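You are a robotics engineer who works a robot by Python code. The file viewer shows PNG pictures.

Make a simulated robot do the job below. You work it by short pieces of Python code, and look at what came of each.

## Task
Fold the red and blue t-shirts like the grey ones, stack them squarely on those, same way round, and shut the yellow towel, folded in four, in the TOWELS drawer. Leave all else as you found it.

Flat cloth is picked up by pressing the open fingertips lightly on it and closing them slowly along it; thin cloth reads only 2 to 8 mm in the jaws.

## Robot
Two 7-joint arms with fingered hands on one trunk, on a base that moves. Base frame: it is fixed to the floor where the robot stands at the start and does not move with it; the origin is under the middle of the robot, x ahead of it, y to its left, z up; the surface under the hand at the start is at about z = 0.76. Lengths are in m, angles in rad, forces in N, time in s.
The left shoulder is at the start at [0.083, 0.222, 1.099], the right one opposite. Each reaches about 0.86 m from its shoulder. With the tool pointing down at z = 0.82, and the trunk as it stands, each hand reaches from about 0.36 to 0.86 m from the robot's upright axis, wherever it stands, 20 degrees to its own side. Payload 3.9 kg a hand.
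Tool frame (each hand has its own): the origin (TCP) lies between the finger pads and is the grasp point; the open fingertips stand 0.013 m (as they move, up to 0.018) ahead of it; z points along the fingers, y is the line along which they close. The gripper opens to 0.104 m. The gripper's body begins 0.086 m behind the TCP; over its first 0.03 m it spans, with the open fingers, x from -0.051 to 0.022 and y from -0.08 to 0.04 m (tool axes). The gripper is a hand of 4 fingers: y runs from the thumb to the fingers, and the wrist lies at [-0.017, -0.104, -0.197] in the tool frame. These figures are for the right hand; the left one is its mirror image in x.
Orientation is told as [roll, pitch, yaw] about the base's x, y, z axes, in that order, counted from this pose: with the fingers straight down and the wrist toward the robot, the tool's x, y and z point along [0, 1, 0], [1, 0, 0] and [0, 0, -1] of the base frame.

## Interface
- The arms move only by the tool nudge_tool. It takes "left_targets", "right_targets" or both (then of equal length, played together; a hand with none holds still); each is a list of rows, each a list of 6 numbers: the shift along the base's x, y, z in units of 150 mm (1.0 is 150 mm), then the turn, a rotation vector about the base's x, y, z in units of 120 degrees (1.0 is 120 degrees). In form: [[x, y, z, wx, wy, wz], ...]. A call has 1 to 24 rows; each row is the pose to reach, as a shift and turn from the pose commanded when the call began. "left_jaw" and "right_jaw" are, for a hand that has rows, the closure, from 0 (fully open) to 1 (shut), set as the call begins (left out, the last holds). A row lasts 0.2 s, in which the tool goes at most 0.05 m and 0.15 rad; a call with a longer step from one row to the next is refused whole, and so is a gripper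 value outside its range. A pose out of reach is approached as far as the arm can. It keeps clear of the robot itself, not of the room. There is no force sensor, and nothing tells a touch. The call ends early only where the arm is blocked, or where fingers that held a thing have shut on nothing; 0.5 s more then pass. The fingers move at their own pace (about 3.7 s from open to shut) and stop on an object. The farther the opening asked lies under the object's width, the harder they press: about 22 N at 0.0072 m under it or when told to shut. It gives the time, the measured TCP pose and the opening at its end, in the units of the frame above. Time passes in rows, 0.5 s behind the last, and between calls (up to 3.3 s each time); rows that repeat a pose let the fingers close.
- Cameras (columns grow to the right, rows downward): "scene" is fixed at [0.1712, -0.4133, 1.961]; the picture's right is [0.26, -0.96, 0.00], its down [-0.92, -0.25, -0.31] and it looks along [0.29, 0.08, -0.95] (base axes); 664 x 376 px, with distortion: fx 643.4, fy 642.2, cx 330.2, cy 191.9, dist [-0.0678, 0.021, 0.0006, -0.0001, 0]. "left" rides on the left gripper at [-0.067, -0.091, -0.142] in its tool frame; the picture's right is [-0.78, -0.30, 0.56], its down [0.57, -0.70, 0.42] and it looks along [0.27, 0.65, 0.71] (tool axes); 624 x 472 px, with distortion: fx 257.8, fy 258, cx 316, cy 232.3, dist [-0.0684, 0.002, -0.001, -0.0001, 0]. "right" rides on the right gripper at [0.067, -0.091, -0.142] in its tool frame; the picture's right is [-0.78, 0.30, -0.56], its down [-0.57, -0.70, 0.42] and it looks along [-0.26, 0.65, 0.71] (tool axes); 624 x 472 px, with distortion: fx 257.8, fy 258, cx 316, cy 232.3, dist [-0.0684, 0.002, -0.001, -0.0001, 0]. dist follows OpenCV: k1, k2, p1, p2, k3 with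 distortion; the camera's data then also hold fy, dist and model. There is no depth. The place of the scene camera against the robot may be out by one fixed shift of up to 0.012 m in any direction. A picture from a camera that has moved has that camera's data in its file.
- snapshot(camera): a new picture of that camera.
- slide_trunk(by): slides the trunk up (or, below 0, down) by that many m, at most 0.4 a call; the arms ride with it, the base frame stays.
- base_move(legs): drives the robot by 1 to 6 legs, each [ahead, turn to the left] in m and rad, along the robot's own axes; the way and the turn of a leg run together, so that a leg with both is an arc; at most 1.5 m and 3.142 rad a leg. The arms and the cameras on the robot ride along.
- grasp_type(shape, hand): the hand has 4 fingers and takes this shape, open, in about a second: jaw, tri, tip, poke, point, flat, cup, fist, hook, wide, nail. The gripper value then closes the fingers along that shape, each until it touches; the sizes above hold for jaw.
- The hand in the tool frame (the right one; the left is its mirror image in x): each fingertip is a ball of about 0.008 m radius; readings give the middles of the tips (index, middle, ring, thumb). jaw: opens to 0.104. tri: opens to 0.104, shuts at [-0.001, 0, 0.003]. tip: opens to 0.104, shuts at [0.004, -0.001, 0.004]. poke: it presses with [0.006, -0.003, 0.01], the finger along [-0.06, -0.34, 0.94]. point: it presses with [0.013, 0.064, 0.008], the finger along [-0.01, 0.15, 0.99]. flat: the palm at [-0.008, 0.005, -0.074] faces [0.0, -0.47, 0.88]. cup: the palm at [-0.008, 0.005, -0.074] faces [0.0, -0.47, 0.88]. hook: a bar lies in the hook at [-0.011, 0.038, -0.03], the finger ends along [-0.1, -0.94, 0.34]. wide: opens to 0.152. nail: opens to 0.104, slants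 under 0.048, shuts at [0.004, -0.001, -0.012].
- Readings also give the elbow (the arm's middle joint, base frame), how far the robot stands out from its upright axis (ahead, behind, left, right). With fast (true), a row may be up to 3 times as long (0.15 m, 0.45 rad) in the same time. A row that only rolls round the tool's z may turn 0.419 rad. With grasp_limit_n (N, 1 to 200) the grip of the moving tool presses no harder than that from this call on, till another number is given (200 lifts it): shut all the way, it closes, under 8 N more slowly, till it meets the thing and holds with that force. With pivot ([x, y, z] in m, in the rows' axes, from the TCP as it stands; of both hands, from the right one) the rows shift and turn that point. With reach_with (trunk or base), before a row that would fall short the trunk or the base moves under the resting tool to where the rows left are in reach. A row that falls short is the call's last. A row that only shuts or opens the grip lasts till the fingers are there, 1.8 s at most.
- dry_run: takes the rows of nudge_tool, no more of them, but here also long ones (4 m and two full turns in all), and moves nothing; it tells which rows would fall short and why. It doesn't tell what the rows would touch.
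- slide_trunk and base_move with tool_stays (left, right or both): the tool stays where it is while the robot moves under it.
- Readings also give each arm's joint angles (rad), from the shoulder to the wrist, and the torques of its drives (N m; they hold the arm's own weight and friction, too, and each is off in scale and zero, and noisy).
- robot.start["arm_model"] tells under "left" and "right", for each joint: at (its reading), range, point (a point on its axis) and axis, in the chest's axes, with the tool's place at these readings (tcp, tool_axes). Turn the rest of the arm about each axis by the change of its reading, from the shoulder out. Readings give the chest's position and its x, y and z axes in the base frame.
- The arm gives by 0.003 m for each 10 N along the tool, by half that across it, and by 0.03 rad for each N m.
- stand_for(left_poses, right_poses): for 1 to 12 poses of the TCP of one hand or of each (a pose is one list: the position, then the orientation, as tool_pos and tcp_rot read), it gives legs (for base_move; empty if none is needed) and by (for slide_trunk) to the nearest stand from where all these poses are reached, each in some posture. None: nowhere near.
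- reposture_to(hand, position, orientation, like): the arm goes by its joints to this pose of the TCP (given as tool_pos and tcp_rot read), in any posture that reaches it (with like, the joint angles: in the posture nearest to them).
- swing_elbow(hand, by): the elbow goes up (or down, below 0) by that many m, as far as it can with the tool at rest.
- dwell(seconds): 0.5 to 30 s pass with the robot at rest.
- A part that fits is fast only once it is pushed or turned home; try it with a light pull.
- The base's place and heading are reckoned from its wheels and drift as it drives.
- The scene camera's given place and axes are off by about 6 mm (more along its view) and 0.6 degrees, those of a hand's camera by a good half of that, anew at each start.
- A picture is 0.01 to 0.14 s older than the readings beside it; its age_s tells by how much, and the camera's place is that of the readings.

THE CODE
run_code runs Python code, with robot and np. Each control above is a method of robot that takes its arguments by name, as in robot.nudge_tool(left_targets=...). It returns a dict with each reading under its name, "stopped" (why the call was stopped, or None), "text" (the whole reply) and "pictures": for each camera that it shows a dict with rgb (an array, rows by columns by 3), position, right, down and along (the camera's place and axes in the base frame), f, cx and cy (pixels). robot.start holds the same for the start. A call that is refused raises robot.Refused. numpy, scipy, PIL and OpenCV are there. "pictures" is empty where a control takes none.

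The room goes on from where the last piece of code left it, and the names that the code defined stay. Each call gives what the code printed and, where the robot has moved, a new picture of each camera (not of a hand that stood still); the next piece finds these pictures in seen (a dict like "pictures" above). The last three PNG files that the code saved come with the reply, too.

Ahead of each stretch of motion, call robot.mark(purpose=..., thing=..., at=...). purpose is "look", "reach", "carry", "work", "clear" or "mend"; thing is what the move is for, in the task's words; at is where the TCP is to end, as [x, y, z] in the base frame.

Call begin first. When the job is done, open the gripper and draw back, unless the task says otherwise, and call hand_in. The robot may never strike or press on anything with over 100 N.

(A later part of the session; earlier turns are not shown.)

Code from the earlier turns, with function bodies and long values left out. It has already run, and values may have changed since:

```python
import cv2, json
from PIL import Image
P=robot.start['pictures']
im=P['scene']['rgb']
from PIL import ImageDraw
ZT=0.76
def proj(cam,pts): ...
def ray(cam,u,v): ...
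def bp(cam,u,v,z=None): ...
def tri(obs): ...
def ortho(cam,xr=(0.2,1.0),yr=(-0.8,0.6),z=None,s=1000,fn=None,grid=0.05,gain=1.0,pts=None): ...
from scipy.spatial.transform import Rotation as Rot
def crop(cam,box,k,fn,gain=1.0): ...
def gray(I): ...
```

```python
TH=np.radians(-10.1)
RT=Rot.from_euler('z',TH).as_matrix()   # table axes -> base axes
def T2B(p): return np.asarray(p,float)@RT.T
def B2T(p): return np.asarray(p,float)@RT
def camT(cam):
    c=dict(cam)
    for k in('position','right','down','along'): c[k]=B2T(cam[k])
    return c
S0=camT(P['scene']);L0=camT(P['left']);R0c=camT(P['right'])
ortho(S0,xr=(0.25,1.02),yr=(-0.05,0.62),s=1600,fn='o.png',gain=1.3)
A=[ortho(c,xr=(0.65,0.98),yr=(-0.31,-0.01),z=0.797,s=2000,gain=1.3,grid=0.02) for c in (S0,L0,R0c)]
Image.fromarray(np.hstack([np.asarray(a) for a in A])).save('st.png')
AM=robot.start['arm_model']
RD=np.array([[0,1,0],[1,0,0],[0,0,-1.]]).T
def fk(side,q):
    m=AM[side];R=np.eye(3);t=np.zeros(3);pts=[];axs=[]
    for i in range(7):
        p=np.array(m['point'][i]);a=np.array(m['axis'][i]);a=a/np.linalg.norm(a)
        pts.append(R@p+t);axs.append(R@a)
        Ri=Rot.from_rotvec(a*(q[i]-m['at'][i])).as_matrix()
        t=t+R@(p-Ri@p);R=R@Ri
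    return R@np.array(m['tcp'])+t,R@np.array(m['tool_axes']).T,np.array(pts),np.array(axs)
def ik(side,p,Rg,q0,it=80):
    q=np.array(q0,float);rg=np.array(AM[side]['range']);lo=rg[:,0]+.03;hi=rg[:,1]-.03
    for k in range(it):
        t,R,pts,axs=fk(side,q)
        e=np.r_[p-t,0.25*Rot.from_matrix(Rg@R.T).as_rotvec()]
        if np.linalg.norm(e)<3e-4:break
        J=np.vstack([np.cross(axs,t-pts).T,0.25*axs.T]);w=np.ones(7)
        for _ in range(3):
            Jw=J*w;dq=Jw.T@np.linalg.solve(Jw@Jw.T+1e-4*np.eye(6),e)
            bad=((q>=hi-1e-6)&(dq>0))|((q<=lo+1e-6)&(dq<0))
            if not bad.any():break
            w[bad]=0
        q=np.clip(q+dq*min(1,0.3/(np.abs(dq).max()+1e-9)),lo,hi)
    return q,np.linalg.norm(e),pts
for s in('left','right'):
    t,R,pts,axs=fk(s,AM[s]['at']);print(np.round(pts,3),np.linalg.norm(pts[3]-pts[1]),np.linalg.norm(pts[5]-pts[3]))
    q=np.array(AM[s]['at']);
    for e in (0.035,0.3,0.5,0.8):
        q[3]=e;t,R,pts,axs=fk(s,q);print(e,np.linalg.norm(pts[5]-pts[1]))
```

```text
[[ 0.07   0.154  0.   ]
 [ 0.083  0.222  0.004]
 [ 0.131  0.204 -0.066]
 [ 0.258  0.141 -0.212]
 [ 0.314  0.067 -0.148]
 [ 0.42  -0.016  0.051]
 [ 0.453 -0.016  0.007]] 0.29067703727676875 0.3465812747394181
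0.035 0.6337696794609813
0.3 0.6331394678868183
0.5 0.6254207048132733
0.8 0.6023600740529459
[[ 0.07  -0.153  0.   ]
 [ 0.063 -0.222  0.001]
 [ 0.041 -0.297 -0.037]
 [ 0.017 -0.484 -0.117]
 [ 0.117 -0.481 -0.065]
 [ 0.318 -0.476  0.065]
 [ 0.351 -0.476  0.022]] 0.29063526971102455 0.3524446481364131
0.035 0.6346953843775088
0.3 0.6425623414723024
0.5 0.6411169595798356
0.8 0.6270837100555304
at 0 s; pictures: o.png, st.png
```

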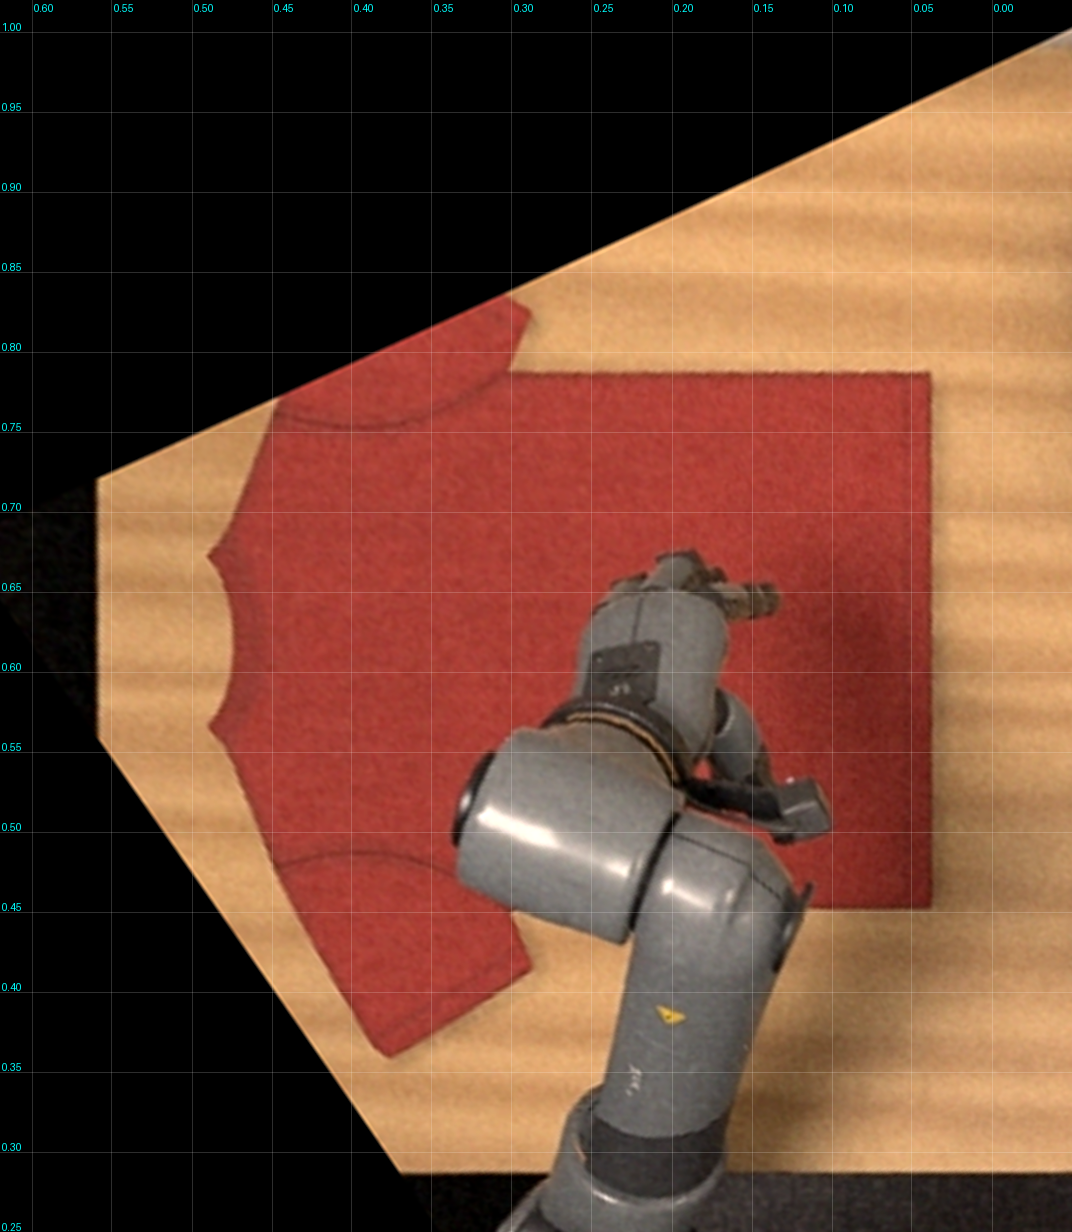

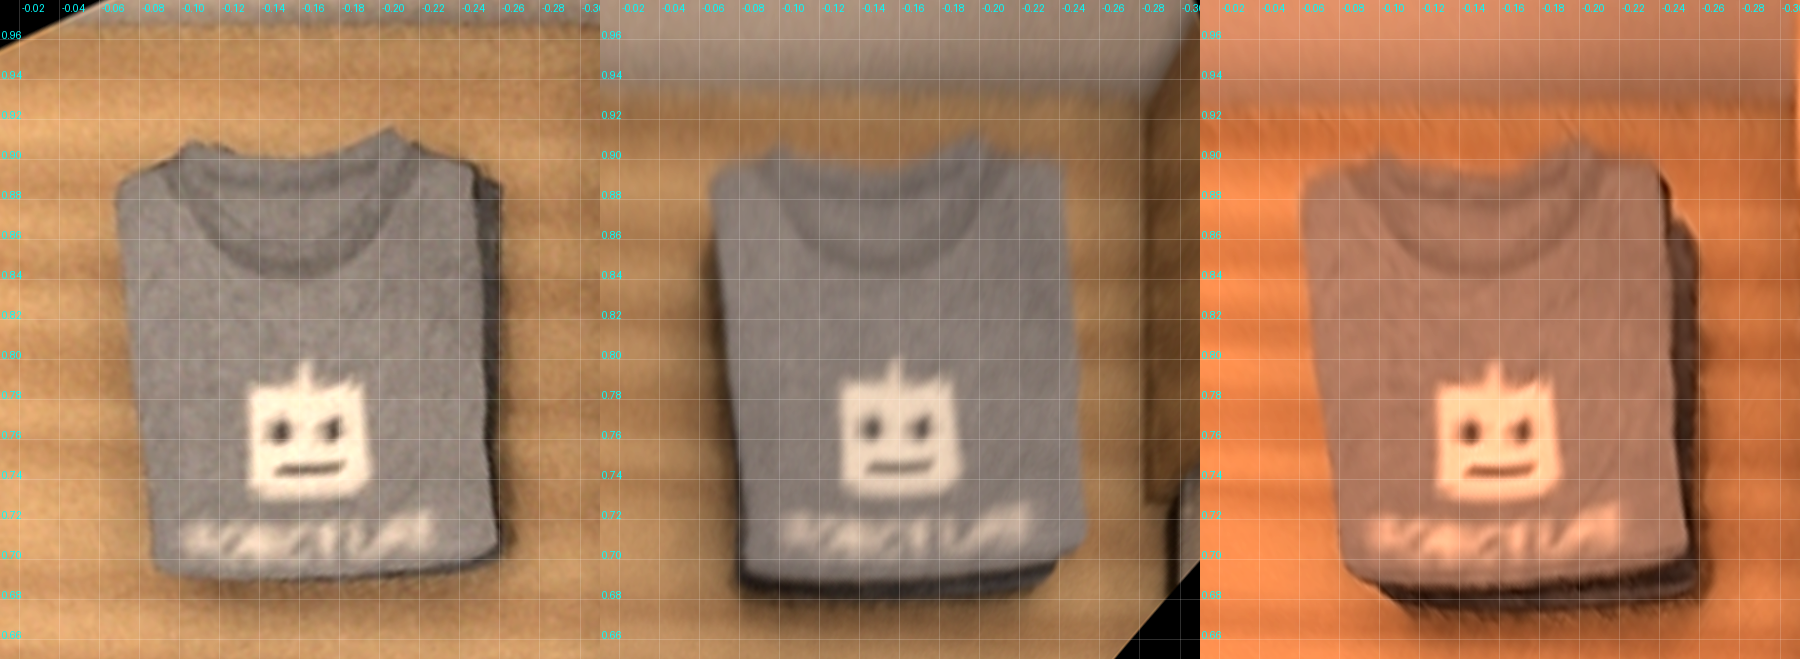

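```python
from scipy.spatial.transform import Slerp
from scipy.interpolate import PchipInterpolator
ST=dict(robot.start)
def rpy2R(r): return Rot.from_euler('xyz',r).as_matrix()@RD
def ORI(yaw=0,pitch=0,roll=0):
    # table axes; yaw about z; pitch>0: fingers point ahead (to the fingers' side); roll>0: fingers point to the hand's left
    return Rot.from_euler('z',yaw,degrees=True).as_matrix()@Rot.from_euler('y',-pitch,degrees=True).as_matrix()@Rot.from_euler('x',roll,degrees=True).as_matrix()@RD
def meas(s,r=None):
    r=ST if r is None else r
    return B2T(r[s+'_tool_pos']),RT.T@rpy2R(r[s+'_tcp_rot'])
CMD={s:meas(s) for s in('left','right')}
def sync(*ss):
    for s in ss or('left','right'): CMD[s]=meas(s)
def ypr(R):
    e=Rot.from_matrix(R@RD.T).as_euler('xyz',degrees=True);return np.round([e[2],-e[1],e[0]],1)
def rows_of(s,poses):
    p0,R0=CMD[s]
    return [list(map(float,np.r_[T2B(np.array(p)-p0)/0.15,T2B(Rot.from_matrix(R@R0.T).as_rotvec())/np.radians(120)])) for p,R in poses]
def curve(s,wps,start=None):
    w=[CMD[s] if start is None else start]+[(np.array(p,float),R) for p,R in wps]
    return w
def plan(L=None,R=None,v=0.04,w=0.12,n=None,ease=0.6,startL=None,startR=None):
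    W={}
    if L is not None:W['left']=curve('left',L,startL)
    if R is not None:W['right']=curve('right',R,startR)
    k=len(next(iter(W.values())));seg=np.zeros(k-1)
    for s,ws in W.items():
        assert len(ws)==k
        for i in range(k-1):
            seg[i]=max(seg[i],np.linalg.norm(ws[i+1][0]-ws[i][0])/v,Rot.from_matrix(ws[i+1][1]@ws[i][1].T).magnitude()/w,1e-3)
    t=np.r_[0,np.cumsum(seg)]
    N=n or max(1,int(np.ceil(t[-1]*1.15)))
    while True:
        u=np.arange(1,N+1)/N;u=u-ease*np.sin(2*np.pi*u)/(2*np.pi)*0.6;u=np.clip(u*t[-1],0,t[-1])
        out={};ok=True
        for s,ws in W.items():
            pp=PchipInterpolator(t,np.array([x[0] for x in ws]))(u)
            rr=Slerp(t,Rot.from_matrix([x[1] for x in ws]))(u).as_matrix()
            out[s]=list(zip(pp,rr));al=[ws[0]]+out[s]
            for x,y in zip(al[:-1],al[1:]):
                if np.linalg.norm(x[0]-y[0])>0.0485 or Rot.from_matrix(y[1]@x[1].T).magnitude()>0.146: ok=False
        if ok:return out
        N+=1
def state(r=None):
    r=ST if r is None else r
    for s in('left','right'):
        p,R=meas(s,r)
        print(s,'at',np.round(p,4),ypr(R),'err mm',np.round((p-CMD[s][0])*1000,1),'w',r[s+'_width'],'elbow',np.round(B2T(r[s+'_elbow']),3),'\n   q',r[s+'_joint angles'],'tq',r[s+'_joint torques'],'\n   tips',r[s+'_fingertips'])
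    print('t',r['clock'],'stopped',r['stopped'],'chest',r['chest position'],'base',r['robot x, y, heading'])
def upd(r):
    global ST
    ST={**ST,**r};return r
def run(pl,lj=None,rj=None,hold=0,show=True,**kw):
    pl={s:list(x)+[x[-1]]*hold for s,x in pl.items()}
    N=len(next(iter(pl.values())));k=int(np.ceil(N/24));m=int(np.ceil(N/k))
    for i in range(0,N,m):
        a=dict(kw)
        for s,x in pl.items(): a[s+'_targets']=rows_of(s,x[i:i+m])
        if i==0:
            if lj is not None:a['left_jaw']=lj
            if rj is not None:a['right_jaw']=rj
        r=upd(robot.nudge_tool(**a))
        for s,x in pl.items(): CMD[s]=(np.array(x[i:i+m][-1][0]),x[i:i+m][-1][1])
        if r['stopped']:
            print('STOPPED',r['stopped']);break
    if show:print('rows',N);state()
    return r
def dry(L=None,R=None):
    a={}
    if L is not None:a['left_targets']=rows_of('left',L)
    if R is not None:a['right_targets']=rows_of('right',R)
    r=robot.dry_run(**a);print(r['text']);return r
def J(w): return float(np.clip(1-w/0.104,0,1))
def mark(purpose,thing,p): robot.mark(purpose=purpose,thing=thing,at=[float(x) for x in T2B(p)])
def snap(c): 
    r=robot.snapshot(camera=c);return camT(r['pictures'][c])
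print({s:(CMD[s][0],ypr(CMD[s][1])) for s in CMD})
Lw=[((0.42,0.30,0.87),ORI(25)),((0.395,0.352,0.775),ORI(32)),((0.53,0.352,0.89),ORI(0,-8)),((0.665,0.352,0.785),ORI(-32,-15))]
Rw=[((0.47,0.0,0.87),ORI(5)),((0.472,0.063,0.775),ORI(0)),((0.53,0.063,0.82),ORI(0,-8)),((0.58,0.063,0.785),ORI(0,-15))]
r=dry(Lw,Rw)
```

```text
{'left': (array([0.52332289, 0.05980013, 0.9497    ]), array([10.3,  0.4, -0. ])), 'right': (array([ 0.49721199, -0.3786738 ,  0.9634    ]), array([10.5,  0.2, -0.3]))}
every row is in reach
left fingertips at the last pose, as now bent (base frame): [[0.75, 0.183, 0.767], [0.766, 0.2, 0.766], [0.783, 0.217, 0.77], [0.673, 0.269, 0.8]]
right fingertips at the last pose, as now bent (base frame): [[0.64, -0.037, 0.767], [0.636, -0.06, 0.766], [0.632, -0.084, 0.77], [0.525, -0.029, 0.8]]
at 0 s; pictures: scene
```

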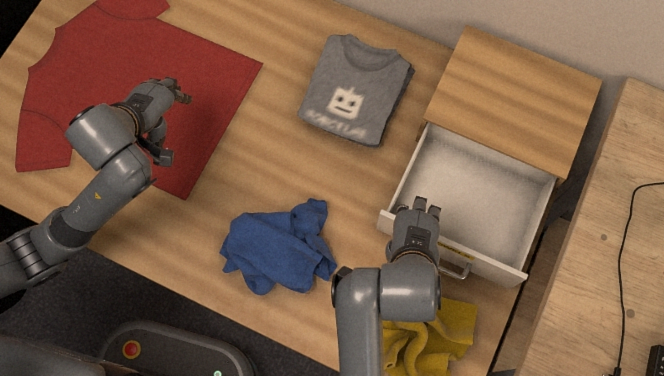

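```python
gL=np.array([0.397,0.358,0.80]);gR=np.array([0.475,0.062,0.80])
mark('reach','red t-shirt',gL)
pl=plan(L=[((0.42,0.31,0.88),ORI(27)),(gL,ORI(32))],R=[((0.48,0.0,0.88),ORI(3)),(gR,ORI(0))])
r=run(pl,lj=J(0.034),rj=J(0.034))
```

```text
rows 15
left at [0.5057 0.1066 0.9475] [12.9  0.4 -0.1] err mm [ 108.7 -251.4  147.5] w 0.0451 elbow [0.208 0.181 0.866] 
   q [0.562, -0.178, -0.492, 1.993, -0.314, -2.007, 0.55] tq [8.46, -3.53, -0.19, 7.04, -0.76, 0.44, -0.04] 
   tips [[-0.0088, 0.0275, 0.0034], [0.011, 0.0284, 0.0037], [0.0322, 0.0279, -0.0002], [-0.0001, -0.0321, 0.0037]]
right at [ 0.4944 -0.2919  0.9604] [ 9.4  0.1 -0.4] err mm [  19.4 -353.9  160.4] w 0.0429 elbow [ 0.123 -0.479  0.993] 
   q [-0.295, 1.154, 0.536, 2.466, 1.121, -1.478, 0.565] tq [4.98, 8.87, 7.0, 0.67, -1.12, 0.64, 0.02] 
   tips [[0.009, 0.027, 0.0044], [-0.011, 0.0274, 0.0038], [-0.0322, 0.0277, 0.0009], [-0.0002, -0.03, 0.0028]]
t 1.1 stopped None chest [0.0004, 0.0004, 1.0949] base [0.0015, -0.0005, 0.004]
at 1 s; pictures: scene, right, left
```

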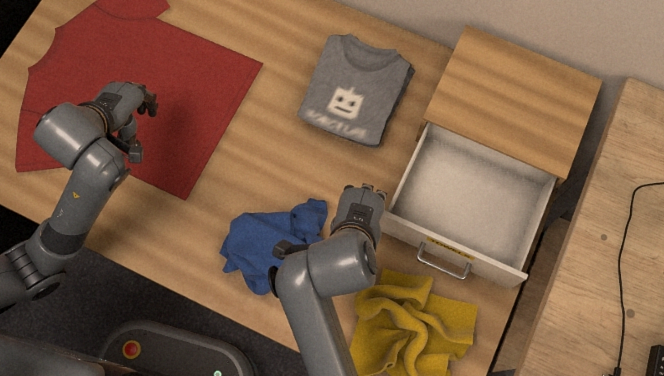

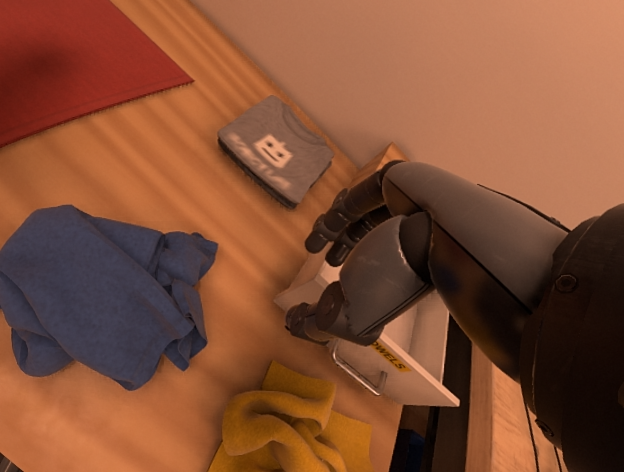

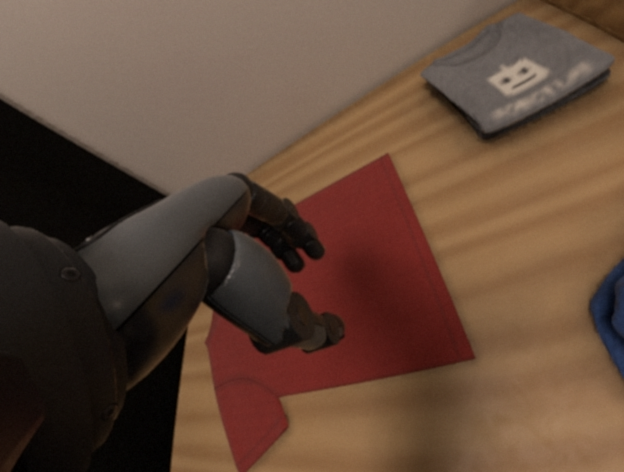

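```python
print(r['text']);print(r.keys())
PIC1={k:camT(v) for k,v in seen.items()}
np.set_printoptions(suppress=True,linewidth=160)
print([np.round(x[0],3) for x in pl['left'][:5]]);print([np.round(x[0],3) for x in pl['right'][:5]])
```

```text
clock: 1.1
left_tool_pos: [0.5166, 0.0163, 0.9475]
left_tcp_rot: [-0.002, -0.007, 0.049]
left_width: 0.0451
left_shape: jaw
left_fingertips: [[-0.0088, 0.0275, 0.0034], [0.011, 0.0284, 0.0037], [0.0322, 0.0279, -0.0002], [-0.0001, -0.0321, 0.0037]]
left_joint angles: [0.562, -0.178, -0.492, 1.993, -0.314, -2.007, 0.55]
left_joint torques: [8.46, -3.53, -0.19, 7.04, -0.76, 0.44, -0.04]
left_elbow: [0.237, 0.1419, 0.8661]
left hand out of reach, approached as far as the arm can: row 3 (row 3: the arm would meet the robot's body; short by 0.008 m and 0.0 rad)
right_tool_pos: [0.4355, -0.3741, 0.9604]
right_tcp_rot: [-0.007, -0.001, -0.012]
right_width: 0.0429
right_shape: jaw
right_fingertips: [[0.009, 0.027, 0.0044], [-0.011, 0.0274, 0.0038], [-0.0322, 0.0277, 0.0009], [-0.0002, -0.03, 0.0028]]
right_joint angles: [-0.295, 1.154, 0.536, 2.466, 1.121, -1.478, 0.565]
right_joint torques: [4.98, 8.87, 7.0, 0.67, -1.12, 0.64, 0.02]
right_elbow: [0.0371, -0.4929, 0.9929]
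left joints allow a turn about the tool's z of: [4.363, 0.0]
right joints allow a turn about the tool's z of: [2.443, -3.665]
trunk travel left (down, up): [-0.548, 0.392]
robot x, y, heading: [0.0015, -0.0005, 0.004]
stands out: [0.58, 0.24, 0.3, 0.57]
chest position: [0.0004, 0.0004, 1.0949]
chest axes: [[1.0, 0.0001, -0.0003], [-0.0001, 1.0, -0.0001], [0.0003, 0.0001, 1.0]]
dict_keys(['stopped', 'text', 'clock', 'left_tool_pos', 'left_tcp_rot', 'left_width', 'left_shape', 'left_fingertips', 'left_joint angles', 'left_joint torques', 'left_elbow', 'left hand out of reach, approached as far as the arm can', 'right_tool_pos', 'right_tcp_rot', 'right_width', 'right_shape', 'right_fingertips', 'right_joint angles', 'right_joint torques', 'right_elbow', "left joints allow a turn about the tool's z of", "right joints allow a turn about the tool's z of", 'trunk travel left (down, up)', 'robot x, y, heading', 'stands out', 'chest position', 'chest axes', 'pictures'])
[array([0.517, 0.076, 0.949]), array([0.51 , 0.094, 0.949]), array([0.503, 0.113, 0.947]), array([0.494, 0.136, 0.944]), array([0.484, 0.161, 0.94 ])]
[array([ 0.496, -0.352,  0.963]), array([ 0.495, -0.324,  0.962]), array([ 0.494, -0.293,  0.96 ]), array([ 0.493, -0.257,  0.957]), array([ 0.491, -0.219,  0.951])]
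at 1 s; pictures: none, as the robot has not moved
```

```python
sync()
def short(r): return [ (k,v) for k,v in r.items() if 'out of reach' in k]
def drypl(pl,quiet=False):
    N=len(next(iter(pl.values())));idx=np.unique(np.round(np.linspace(0,N-1,min(N,24))).astype(int))
    r=robot.dry_run(**{s+'_targets':rows_of(s,[x[i] for i in idx]) for s,x in pl.items()})
    ok=r['text'].startswith('every row is in reach')
    if not ok and not quiet: print('DRY(%d rows):'%len(idx),'\n'.join(l for l in r['text'].split('\n') if 'fingertips' not in l))
    return ok
def cat(*pls): return {s:sum([list(p[s]) for p in pls],[]) for s in pls[0]}
def run(pl,lj=None,rj=None,hold=0,show=True,check=True,**kw):
    if check and not drypl(pl): raise RuntimeError('dry run fails')
    pl={s:list(x)+[x[-1]]*hold for s,x in pl.items()}
    N=len(next(iter(pl.values())));k=int(np.ceil(N/24));m=int(np.ceil(N/k))
    for i in range(0,N,m):
        a=dict(kw)
        for s,x in pl.items(): a[s+'_targets']=rows_of(s,x[i:i+m])
        if i==0:
            if lj is not None:a['left_jaw']=lj
            if rj is not None:a['right_jaw']=rj
        r=upd(robot.nudge_tool(**a))
        for s,x in pl.items(): CMD[s]=(np.array(x[i:i+m][-1][0]),x[i:i+m][-1][1])
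        if r['stopped'] or short(r):
            print('STOPPED',r['stopped'],short(r));state();sync(*pl.keys());raise RuntimeError('call ended early')
    if show:print('rows',N);state()
    return r
pl=plan(L=[((0.49,0.17,0.90),ORI(15,10)),((0.42,0.32,0.84),ORI(27,4)),(gL,ORI(32))],R=[((0.49,-0.2,0.93),ORI(8,4)),((0.48,0.01,0.86),ORI(3,2)),(gR,ORI(0))])
print(drypl(pl),len(pl['left']))
p2=plan(L=[((0.397,0.358,0.77),ORI(32)),((0.53,0.352,0.89),ORI(0,-8)),((0.665,0.352,0.785),ORI(-32,-15))],R=[((0.475,0.062,0.77),ORI(0)),((0.53,0.063,0.82),ORI(0,-8)),((0.58,0.063,0.785),ORI(0,-15))],startL=pl['left'][-1],startR=pl['right'][-1])
print(drypl(cat(pl,p2)))
```

```text
DRY(12 rows): right hand would fall short: row 3, 4, 5, 6, 7, 8, 9, 10, 11, 12 (row 3: joint 1, 4 at its end (1 is at the shoulder); short by 0.029 m and 0.017 rad; the last pose is in reach with the trunk moved by 0.05 m; with reach_with the robot looks for a place from which the rows are in reach)
False 12
DRY(24 rows): right hand would fall short: row 3, 4, 5, 6, 7, 8, 9, 10, 11, 12, 13, 14, 15, 16, 17, 18, 19, 20, 21, 22, 23, 24 (row 3: joint 1, 4 at its end (1 is at the shoulder); short by 0.029 m and 0.017 rad; another posture of the arm reaches the last pose; with reach_with the robot looks for a place from which the rows are in reach)
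False
at 1 s; pictures: scene, left
```

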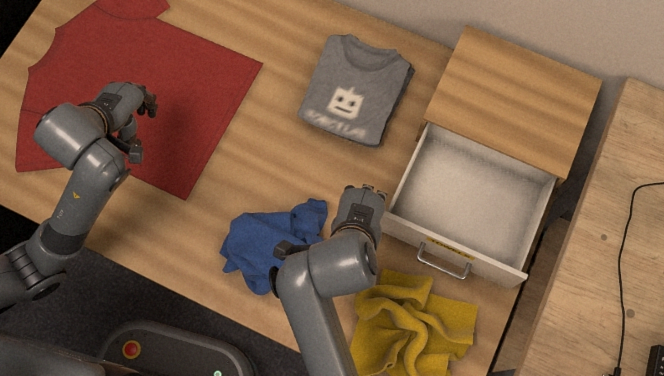

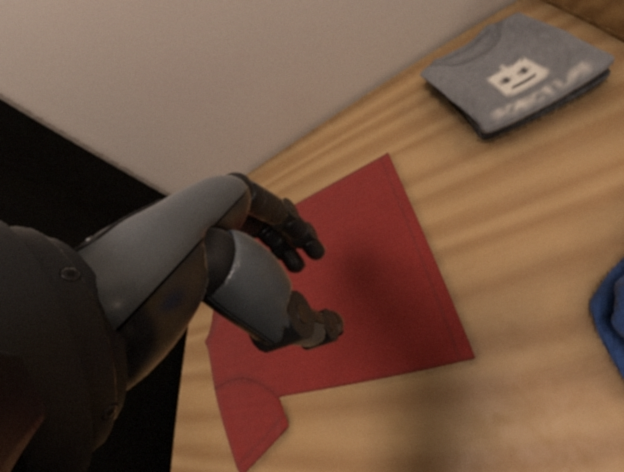

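```python
for a1,a2,z1 in[(0.54,0.50,0.91),(0.57,0.51,0.91),(0.60,0.52,0.90)]:
    pl=plan(L=[((0.50,0.17,0.90),ORI(15,8)),((0.42,0.32,0.84),ORI(27,2)),(gL,ORI(32))],R=[((a1,-0.2,z1),ORI(12,0)),((a2,0.01,0.85),ORI(5,0)),(gR,ORI(0))])
    print(a1,drypl(pl),len(pl['left']))
    p2=plan(L=[((0.397,0.358,0.77),ORI(32)),((0.53,0.352,0.89),ORI(0,-8)),((0.665,0.352,0.785),ORI(-32,-15))],R=[((0.475,0.062,0.77),ORI(0)),((0.53,0.063,0.82),ORI(0,-8)),((0.58,0.063,0.785),ORI(0,-15))],startL=pl['left'][-1],startR=pl['right'][-1])
    print(drypl(cat(pl,p2)))
```

```text
0.54 True 13
True
0.57 True 13
True
0.6 True 15
True
at 1 s; pictures: scene
```

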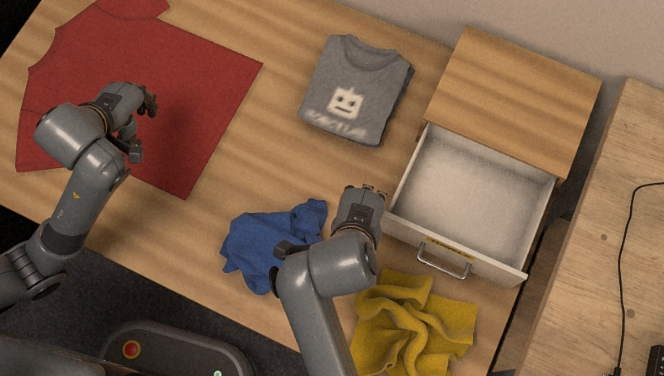

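```python
mark('reach','red t-shirt',gL)
pl=plan(L=[((0.50,0.17,0.90),ORI(15,8)),((0.42,0.32,0.84),ORI(27,2)),(gL,ORI(32))],R=[((0.555,-0.2,0.91),ORI(12,0)),((0.505,0.01,0.85),ORI(5,0)),(gR,ORI(0))])
r=run(pl)
```

```text
rows 13
left at [0.3968 0.3578 0.7998] [32.  -0.1  0. ] err mm [-0.2 -0.2 -0.2] w 0.033 elbow [0.002 0.315 0.818] 
   q [-0.136, 0.323, -0.197, 2.356, -0.093, -1.632, 0.637] tq [4.86, 2.06, 1.54, 9.01, -1.43, 0.44, 0.06] 
   tips [[-0.0085, 0.0236, 0.0042], [0.0107, 0.0251, 0.0042], [0.0323, 0.025, -0.0005], [-0.0002, -0.0261, 0.0033]]
right at [0.4744 0.0618 0.8001] [-0.2  0.3  0.1] err mm [-0.6 -0.2  0.1] w 0.0341 elbow [ 0.325 -0.291  0.911] 
   q [0.665, 0.6, -1.11, 2.166, 0.211, -1.777, 1.518] tq [10.54, 1.52, 6.34, 4.46, -1.35, 0.12, 0.07] 
   tips [[0.0088, 0.024, 0.0039], [-0.0109, 0.0238, 0.0045], [-0.032, 0.0256, 0.0013], [0.0003, -0.0263, 0.0027]]
t 4.3 stopped None chest [0.0002, 0.0004, 1.0946] base [0.0015, -0.0005, 0.004]
at 4 s; pictures: scene, right, left
```

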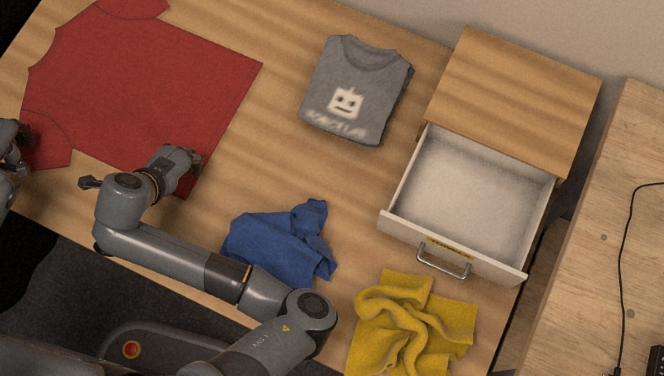

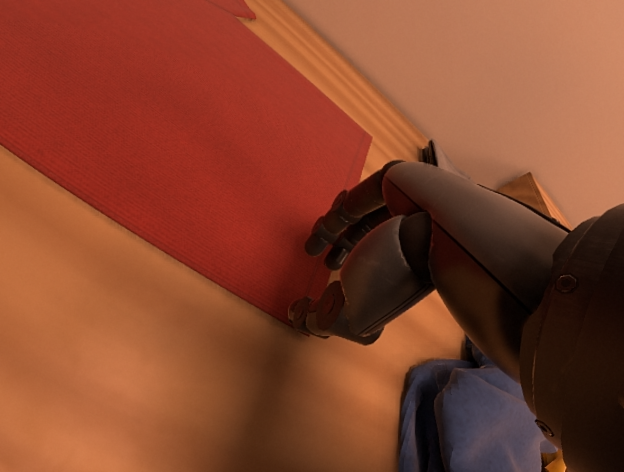

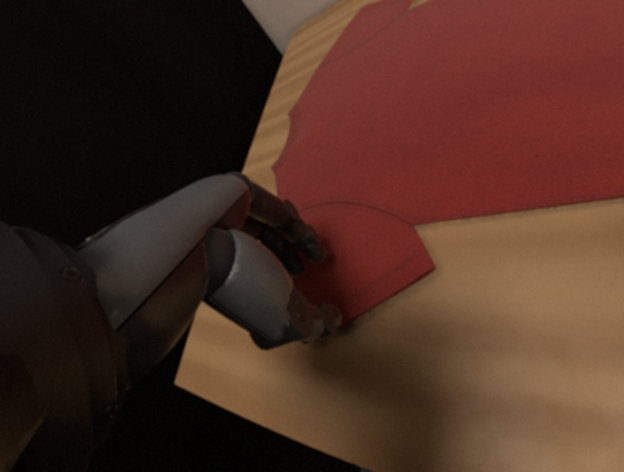

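```python
def cams(): return {k:camT(v) for k,v in seen.items()}
C=cams();PIC2=C
def tipsT(s):
    p,R=meas(s);return np.array(ST[s+'_fingertips'])@R.T+p
def side(ims,fn): 
    Image.fromarray(np.hstack([np.asarray(a) for a in ims])).save(fn)
tp=np.vstack([tipsT('left'),tipsT('right')])
side([ortho(C[c],xr=(0.27,0.85),yr=(0.0,0.58),z=0.762,s=1100,gain=g,pts=tp) for c,g in(('scene',1.3),('left',1.8),('right',1.6))],'o.png')
print(tri([(C['left'],436.5,268.5),(PIC1['left'],287.5,424.5),(S0,69.3,165.3)]))
print(tri([(C['right'],372,137.5),(PIC1['right'],194,81.5),(S0,263,63),(PIC1['left'],388,153.5)]))
print(tri([(PIC1['left'],473.5,358.5),(S0,185,200)]))
```

```text
(array([0.4165672 , 0.28636476, 0.76457321]), [array([ 0.4, -0.9]), array([1.8, 1.1]), array([-0.9, -1. ])])
(array([0.7828346 , 0.03891384, 0.7649238 ]), [array([-1.1, -0.5]), array([ 1.3, -0. ]), array([-1.4,  0.3]), array([ 1.5, -0.8])])
(array([0.45529797, 0.04297747, 0.74601108]), [array([-0. ,  0.1]), array([ 0.1, -0. ])])
at 4 s; pictures: o.png
```

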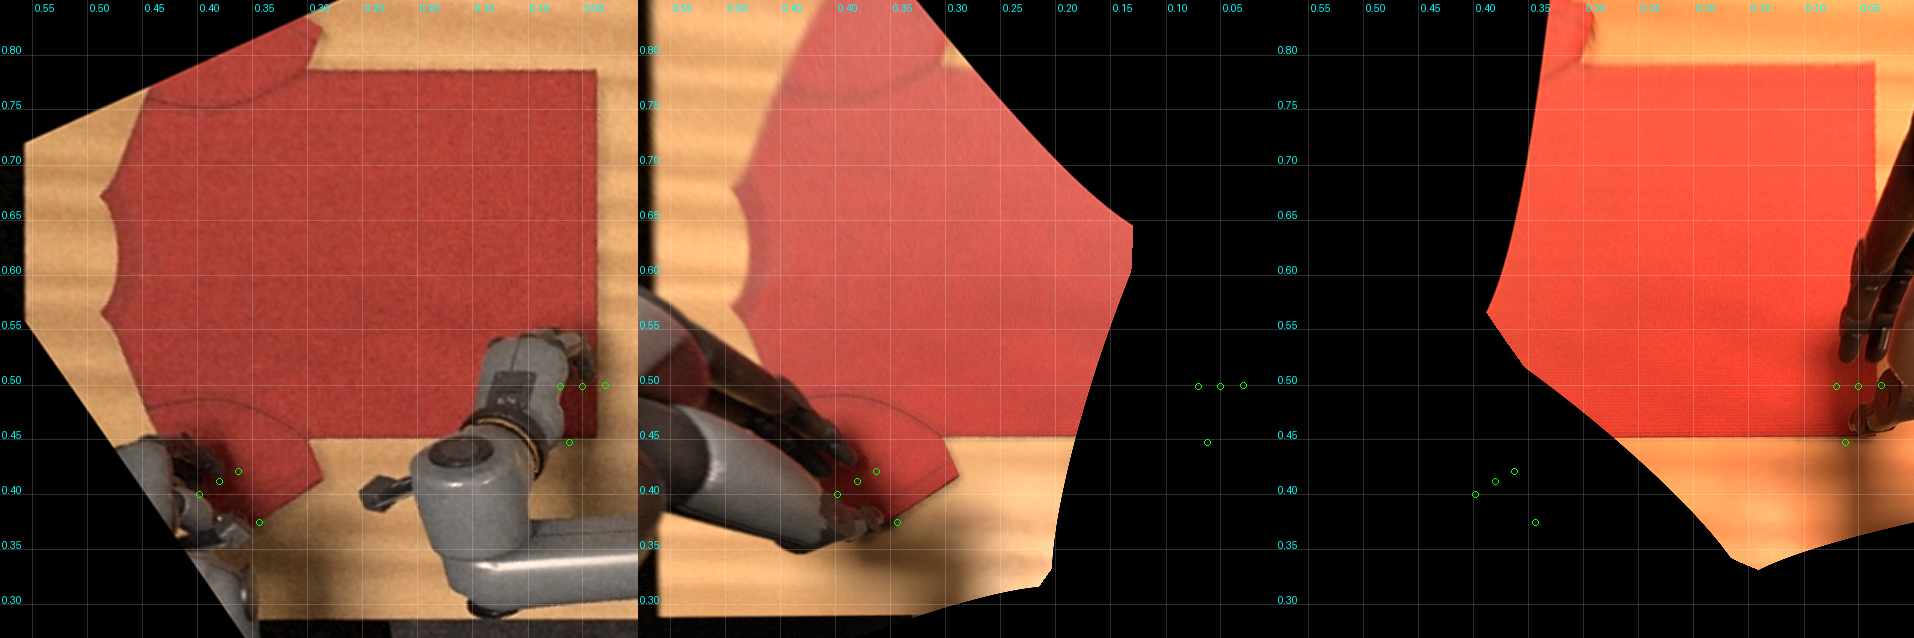

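```python
gL[2]=gR[2]=0.771
mark('reach','red t-shirt',gL)
r=run(plan(L=[(gL,ORI(32))],R=[(gR,ORI(0))],n=3))
```

```text
rows 3
left at [0.397  0.3578 0.7758] [32.1  0.6 -0.1] err mm [ 0.  -0.2  4.8] w 0.0337 elbow [-0.014  0.313  0.82 ] 
   q [-0.185, 0.332, -0.22, 2.314, -0.117, -1.534, 0.667] tq [1.86, 1.72, 0.02, 5.59, -0.04, -0.05, -0.09] 
   tips [[-0.0085, 0.0236, 0.0042], [0.0113, 0.0238, 0.0032], [0.0323, 0.025, -0.0005], [-0.0002, -0.0261, 0.0033]]
right at [0.4753 0.0616 0.7746] [-0.2  0.7  0.3] err mm [ 0.3 -0.4  3.6] w 0.0345 elbow [ 0.32  -0.295  0.908] 
   q [0.646, 0.611, -1.159, 2.122, 0.169, -1.707, 1.545] tq [8.1, 1.28, 3.41, 3.43, -0.3, -0.02, 0.1] 
   tips [[0.0088, 0.024, 0.0039], [-0.0109, 0.0238, 0.0045], [-0.032, 0.0256, 0.0013], [0.0003, -0.0263, 0.0027]]
t 5.4 stopped None chest [-0.0011, -0.0002, 1.0953] base [0.0015, -0.0005, 0.004]
at 5 s; pictures: scene, right, left
```

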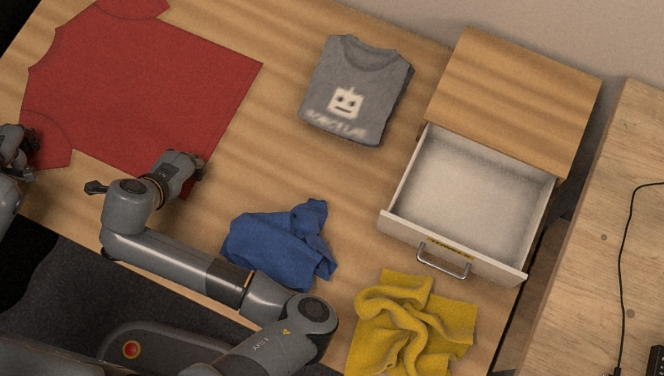

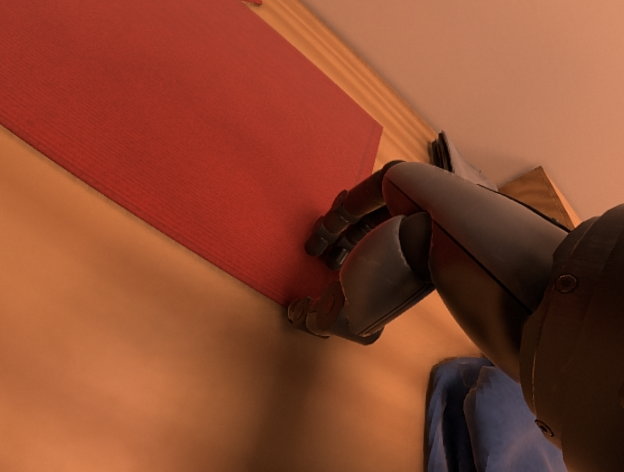

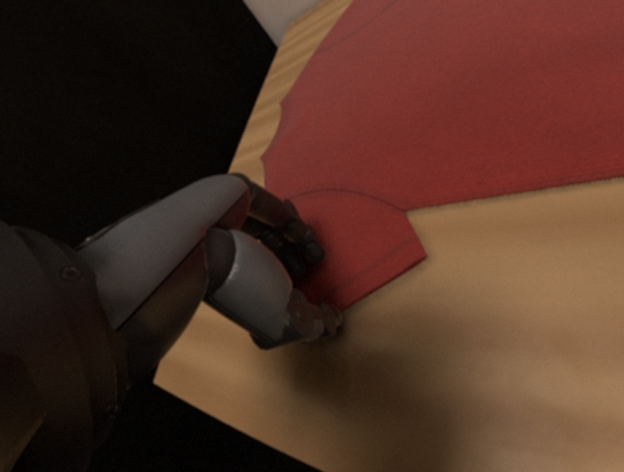

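```python
gL[2]=gR[2]=0.772
mark('work','red t-shirt',gL)
r=run(plan(L=[(gL,ORI(32))],R=[(gR,ORI(0))],n=6),lj=1,rj=1)
def zoom(fn='z.png',gain=2.0,box=None,k=5):
    ims=[]
    for c,b in(('left',(250,190,430,370)),('right',(220,190,400,370))):
        if c in seen: ims.append(crop(seen[c],box or b,k,None,gain))
    side(ims,fn)
zoom()
```

```text
rows 6
left at [0.3971 0.3571 0.7773] [32.1  0.4 -0. ] err mm [ 0.1 -0.9  5.3] w 0.0 elbow [-0.012  0.314  0.819] 
   q [-0.18, 0.332, -0.22, 2.316, -0.113, -1.543, 0.665] tq [1.92, 1.96, 0.04, 4.81, 0.13, -0.11, -0.09] 
   tips [[-0.0065, 0.0035, 0.0038], [0.0115, 0.005, 0.0056], [0.0294, 0.0012, 0.0016], [0.0013, -0.0079, 0.0039]]
right at [0.4748 0.0617 0.7751] [-0.2  0.5  0.4] err mm [-0.2 -0.3  3.1] w 0.0 elbow [ 0.32  -0.295  0.908] 
   q [0.646, 0.611, -1.157, 2.126, 0.173, -1.71, 1.545] tq [8.62, 0.87, 3.89, 3.39, -0.41, -0.11, 0.01] 
   tips [[0.0066, 0.0047, 0.0045], [-0.0113, 0.0039, 0.0041], [-0.0295, 0.0002, 0.0002], [-0.0003, -0.0093, 0.0027]]
t 8.7 stopped None chest [-0.001, -0.0003, 1.095] base [0.0015, -0.0005, 0.004]
at 9 s; pictures: scene, right, left, z.png
```

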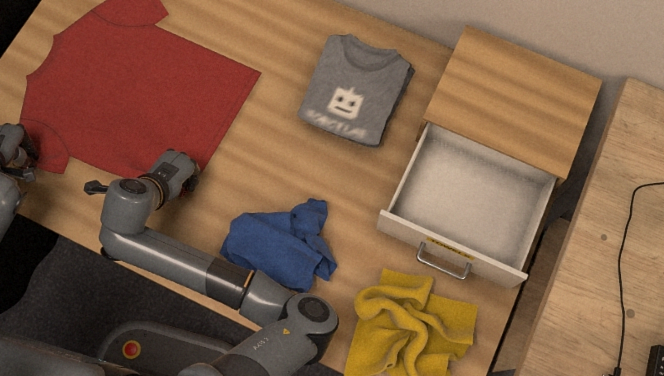

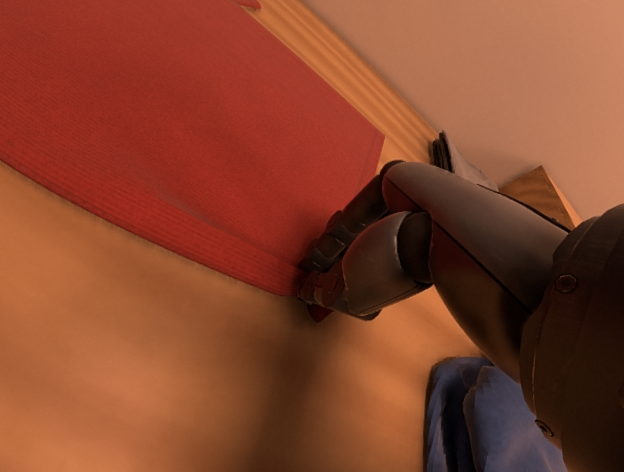

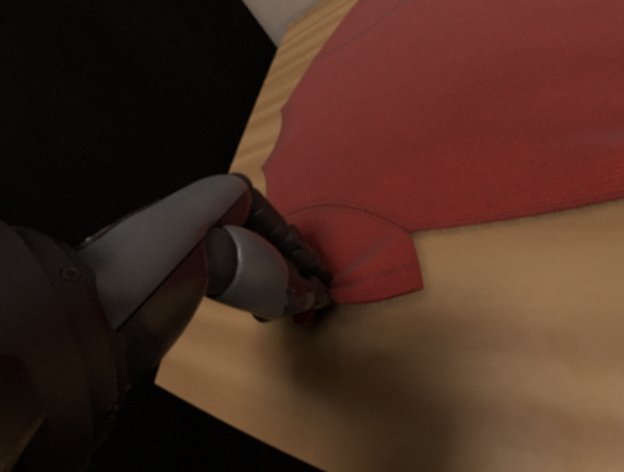

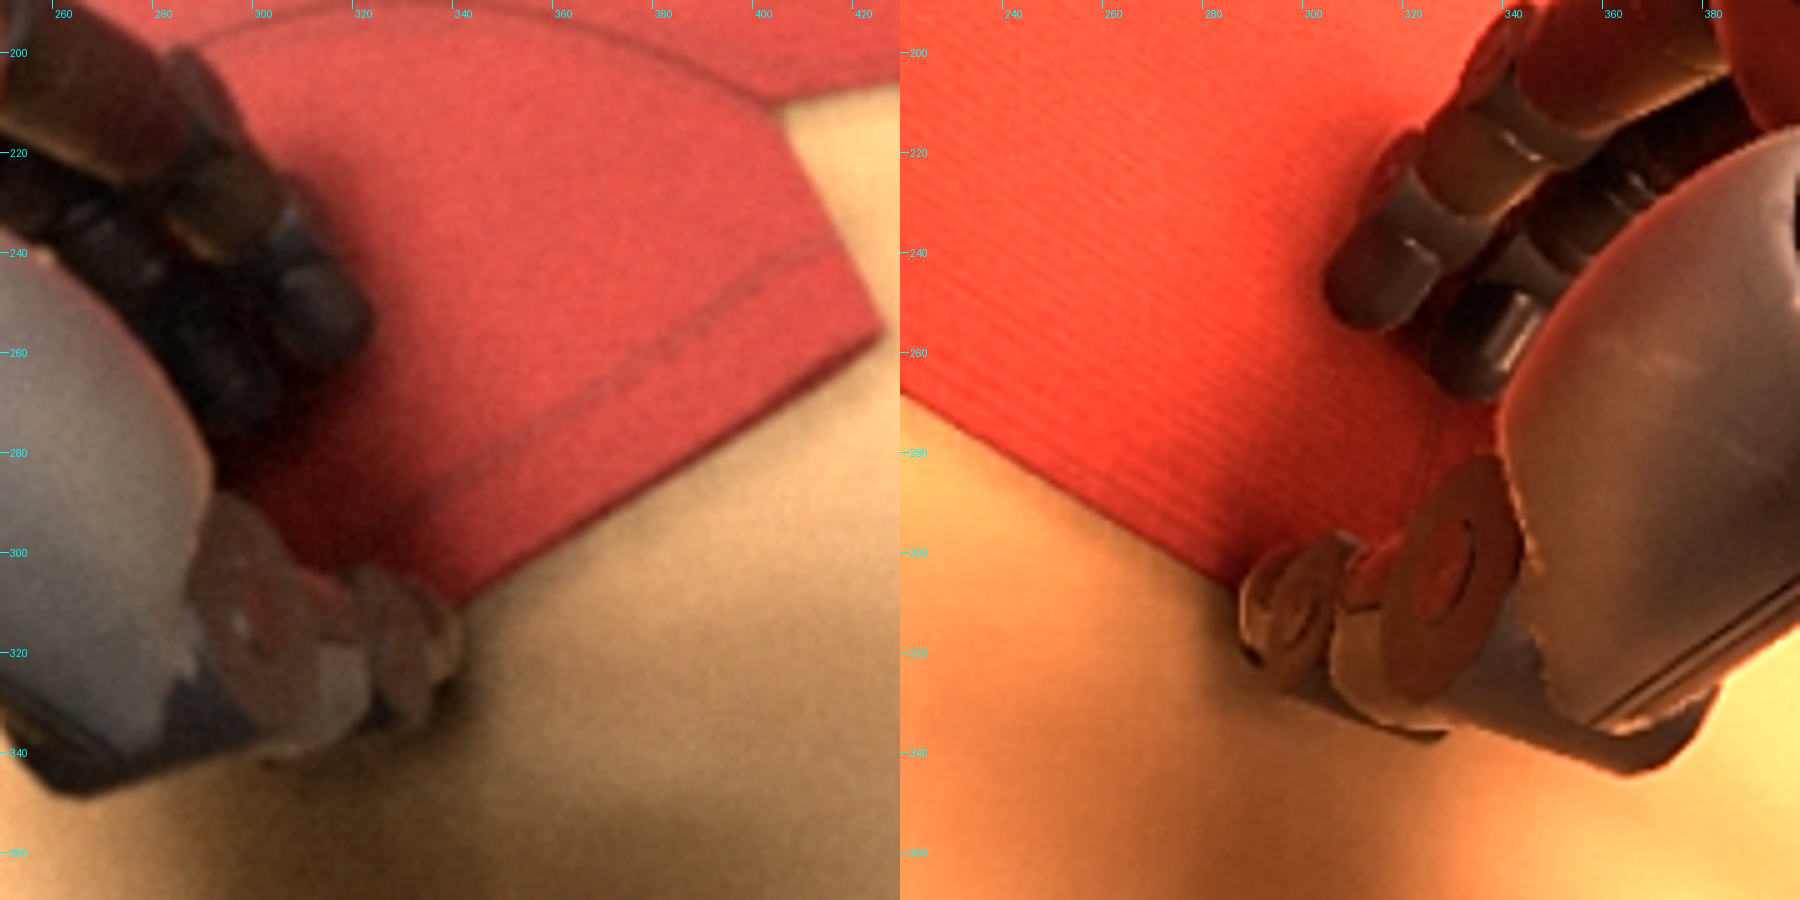

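```python
def cams(): return {k:snap(k) for k in('scene','left','right')}
def zoom(C,fn='z.png',gain=2.0,box=None,k=5,which=('left','right')):
    ims=[]
    for c,b in(('left',(250,190,430,370)),('right',(220,190,400,370))):
        if c in which: ims.append(crop(C[c],box or b,k,None,gain))
    side(ims,fn)
C=cams();zoom(C)
tp=np.vstack([tipsT('left'),tipsT('right')])
side([ortho(C[c],xr=(0.27,0.85),yr=(0.0,0.58),z=0.763,s=1100,gain=g,pts=tp) for c,g in(('scene',1.3),('left',1.8),('right',1.6))],'o.png')
print(r['text'])
```

```text
clock: 8.7
left_tool_pos: [0.4536, 0.2819, 0.7773]
left_tcp_rot: [0.0, -0.007, 0.384]
left_width: 0.0
left_shape: jaw
left_fingertips: [[-0.0065, 0.0035, 0.0038], [0.0115, 0.005, 0.0056], [0.0294, 0.0012, 0.0016], [0.0013, -0.0079, 0.0039]]
left_joint angles: [-0.18, 0.332, -0.22, 2.316, -0.113, -1.543, 0.665]
left_joint torques: [1.92, 1.96, 0.04, 4.81, 0.13, -0.11, -0.09]
left_elbow: [0.0431, 0.3111, 0.819]
right_tool_pos: [0.4783, -0.0225, 0.7751]
right_tcp_rot: [0.007, -0.009, -0.18]
right_width: 0.0
right_shape: jaw
right_fingertips: [[0.0066, 0.0047, 0.0045], [-0.0113, 0.0039, 0.0041], [-0.0295, 0.0002, 0.0002], [-0.0003, -0.0093, 0.0027]]
right_joint angles: [0.646, 0.611, -1.157, 2.126, 0.173, -1.71, 1.545]
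right_joint torques: [8.62, 0.87, 3.89, 3.39, -0.41, -0.11, 0.01]
right_elbow: [0.2631, -0.3461, 0.908]
left joints allow a turn about the tool's z of: [4.538, -1.047]
right joints allow a turn about the tool's z of: [0.349, -4.712]
trunk travel left (down, up): [-0.548, 0.392]
robot x, y, heading: [0.0015, -0.0005, 0.004]
stands out: [0.52, 0.24, 0.37, 0.41]
chest position: [-0.001, -0.0003, 1.095]
chest axes: [[1.0, 0.0001, 0.0012], [-0.0001, 1.0, 0.0005], [-0.0012, -0.0005, 1.0]]
at 9 s; pictures: z.png, o.png
```

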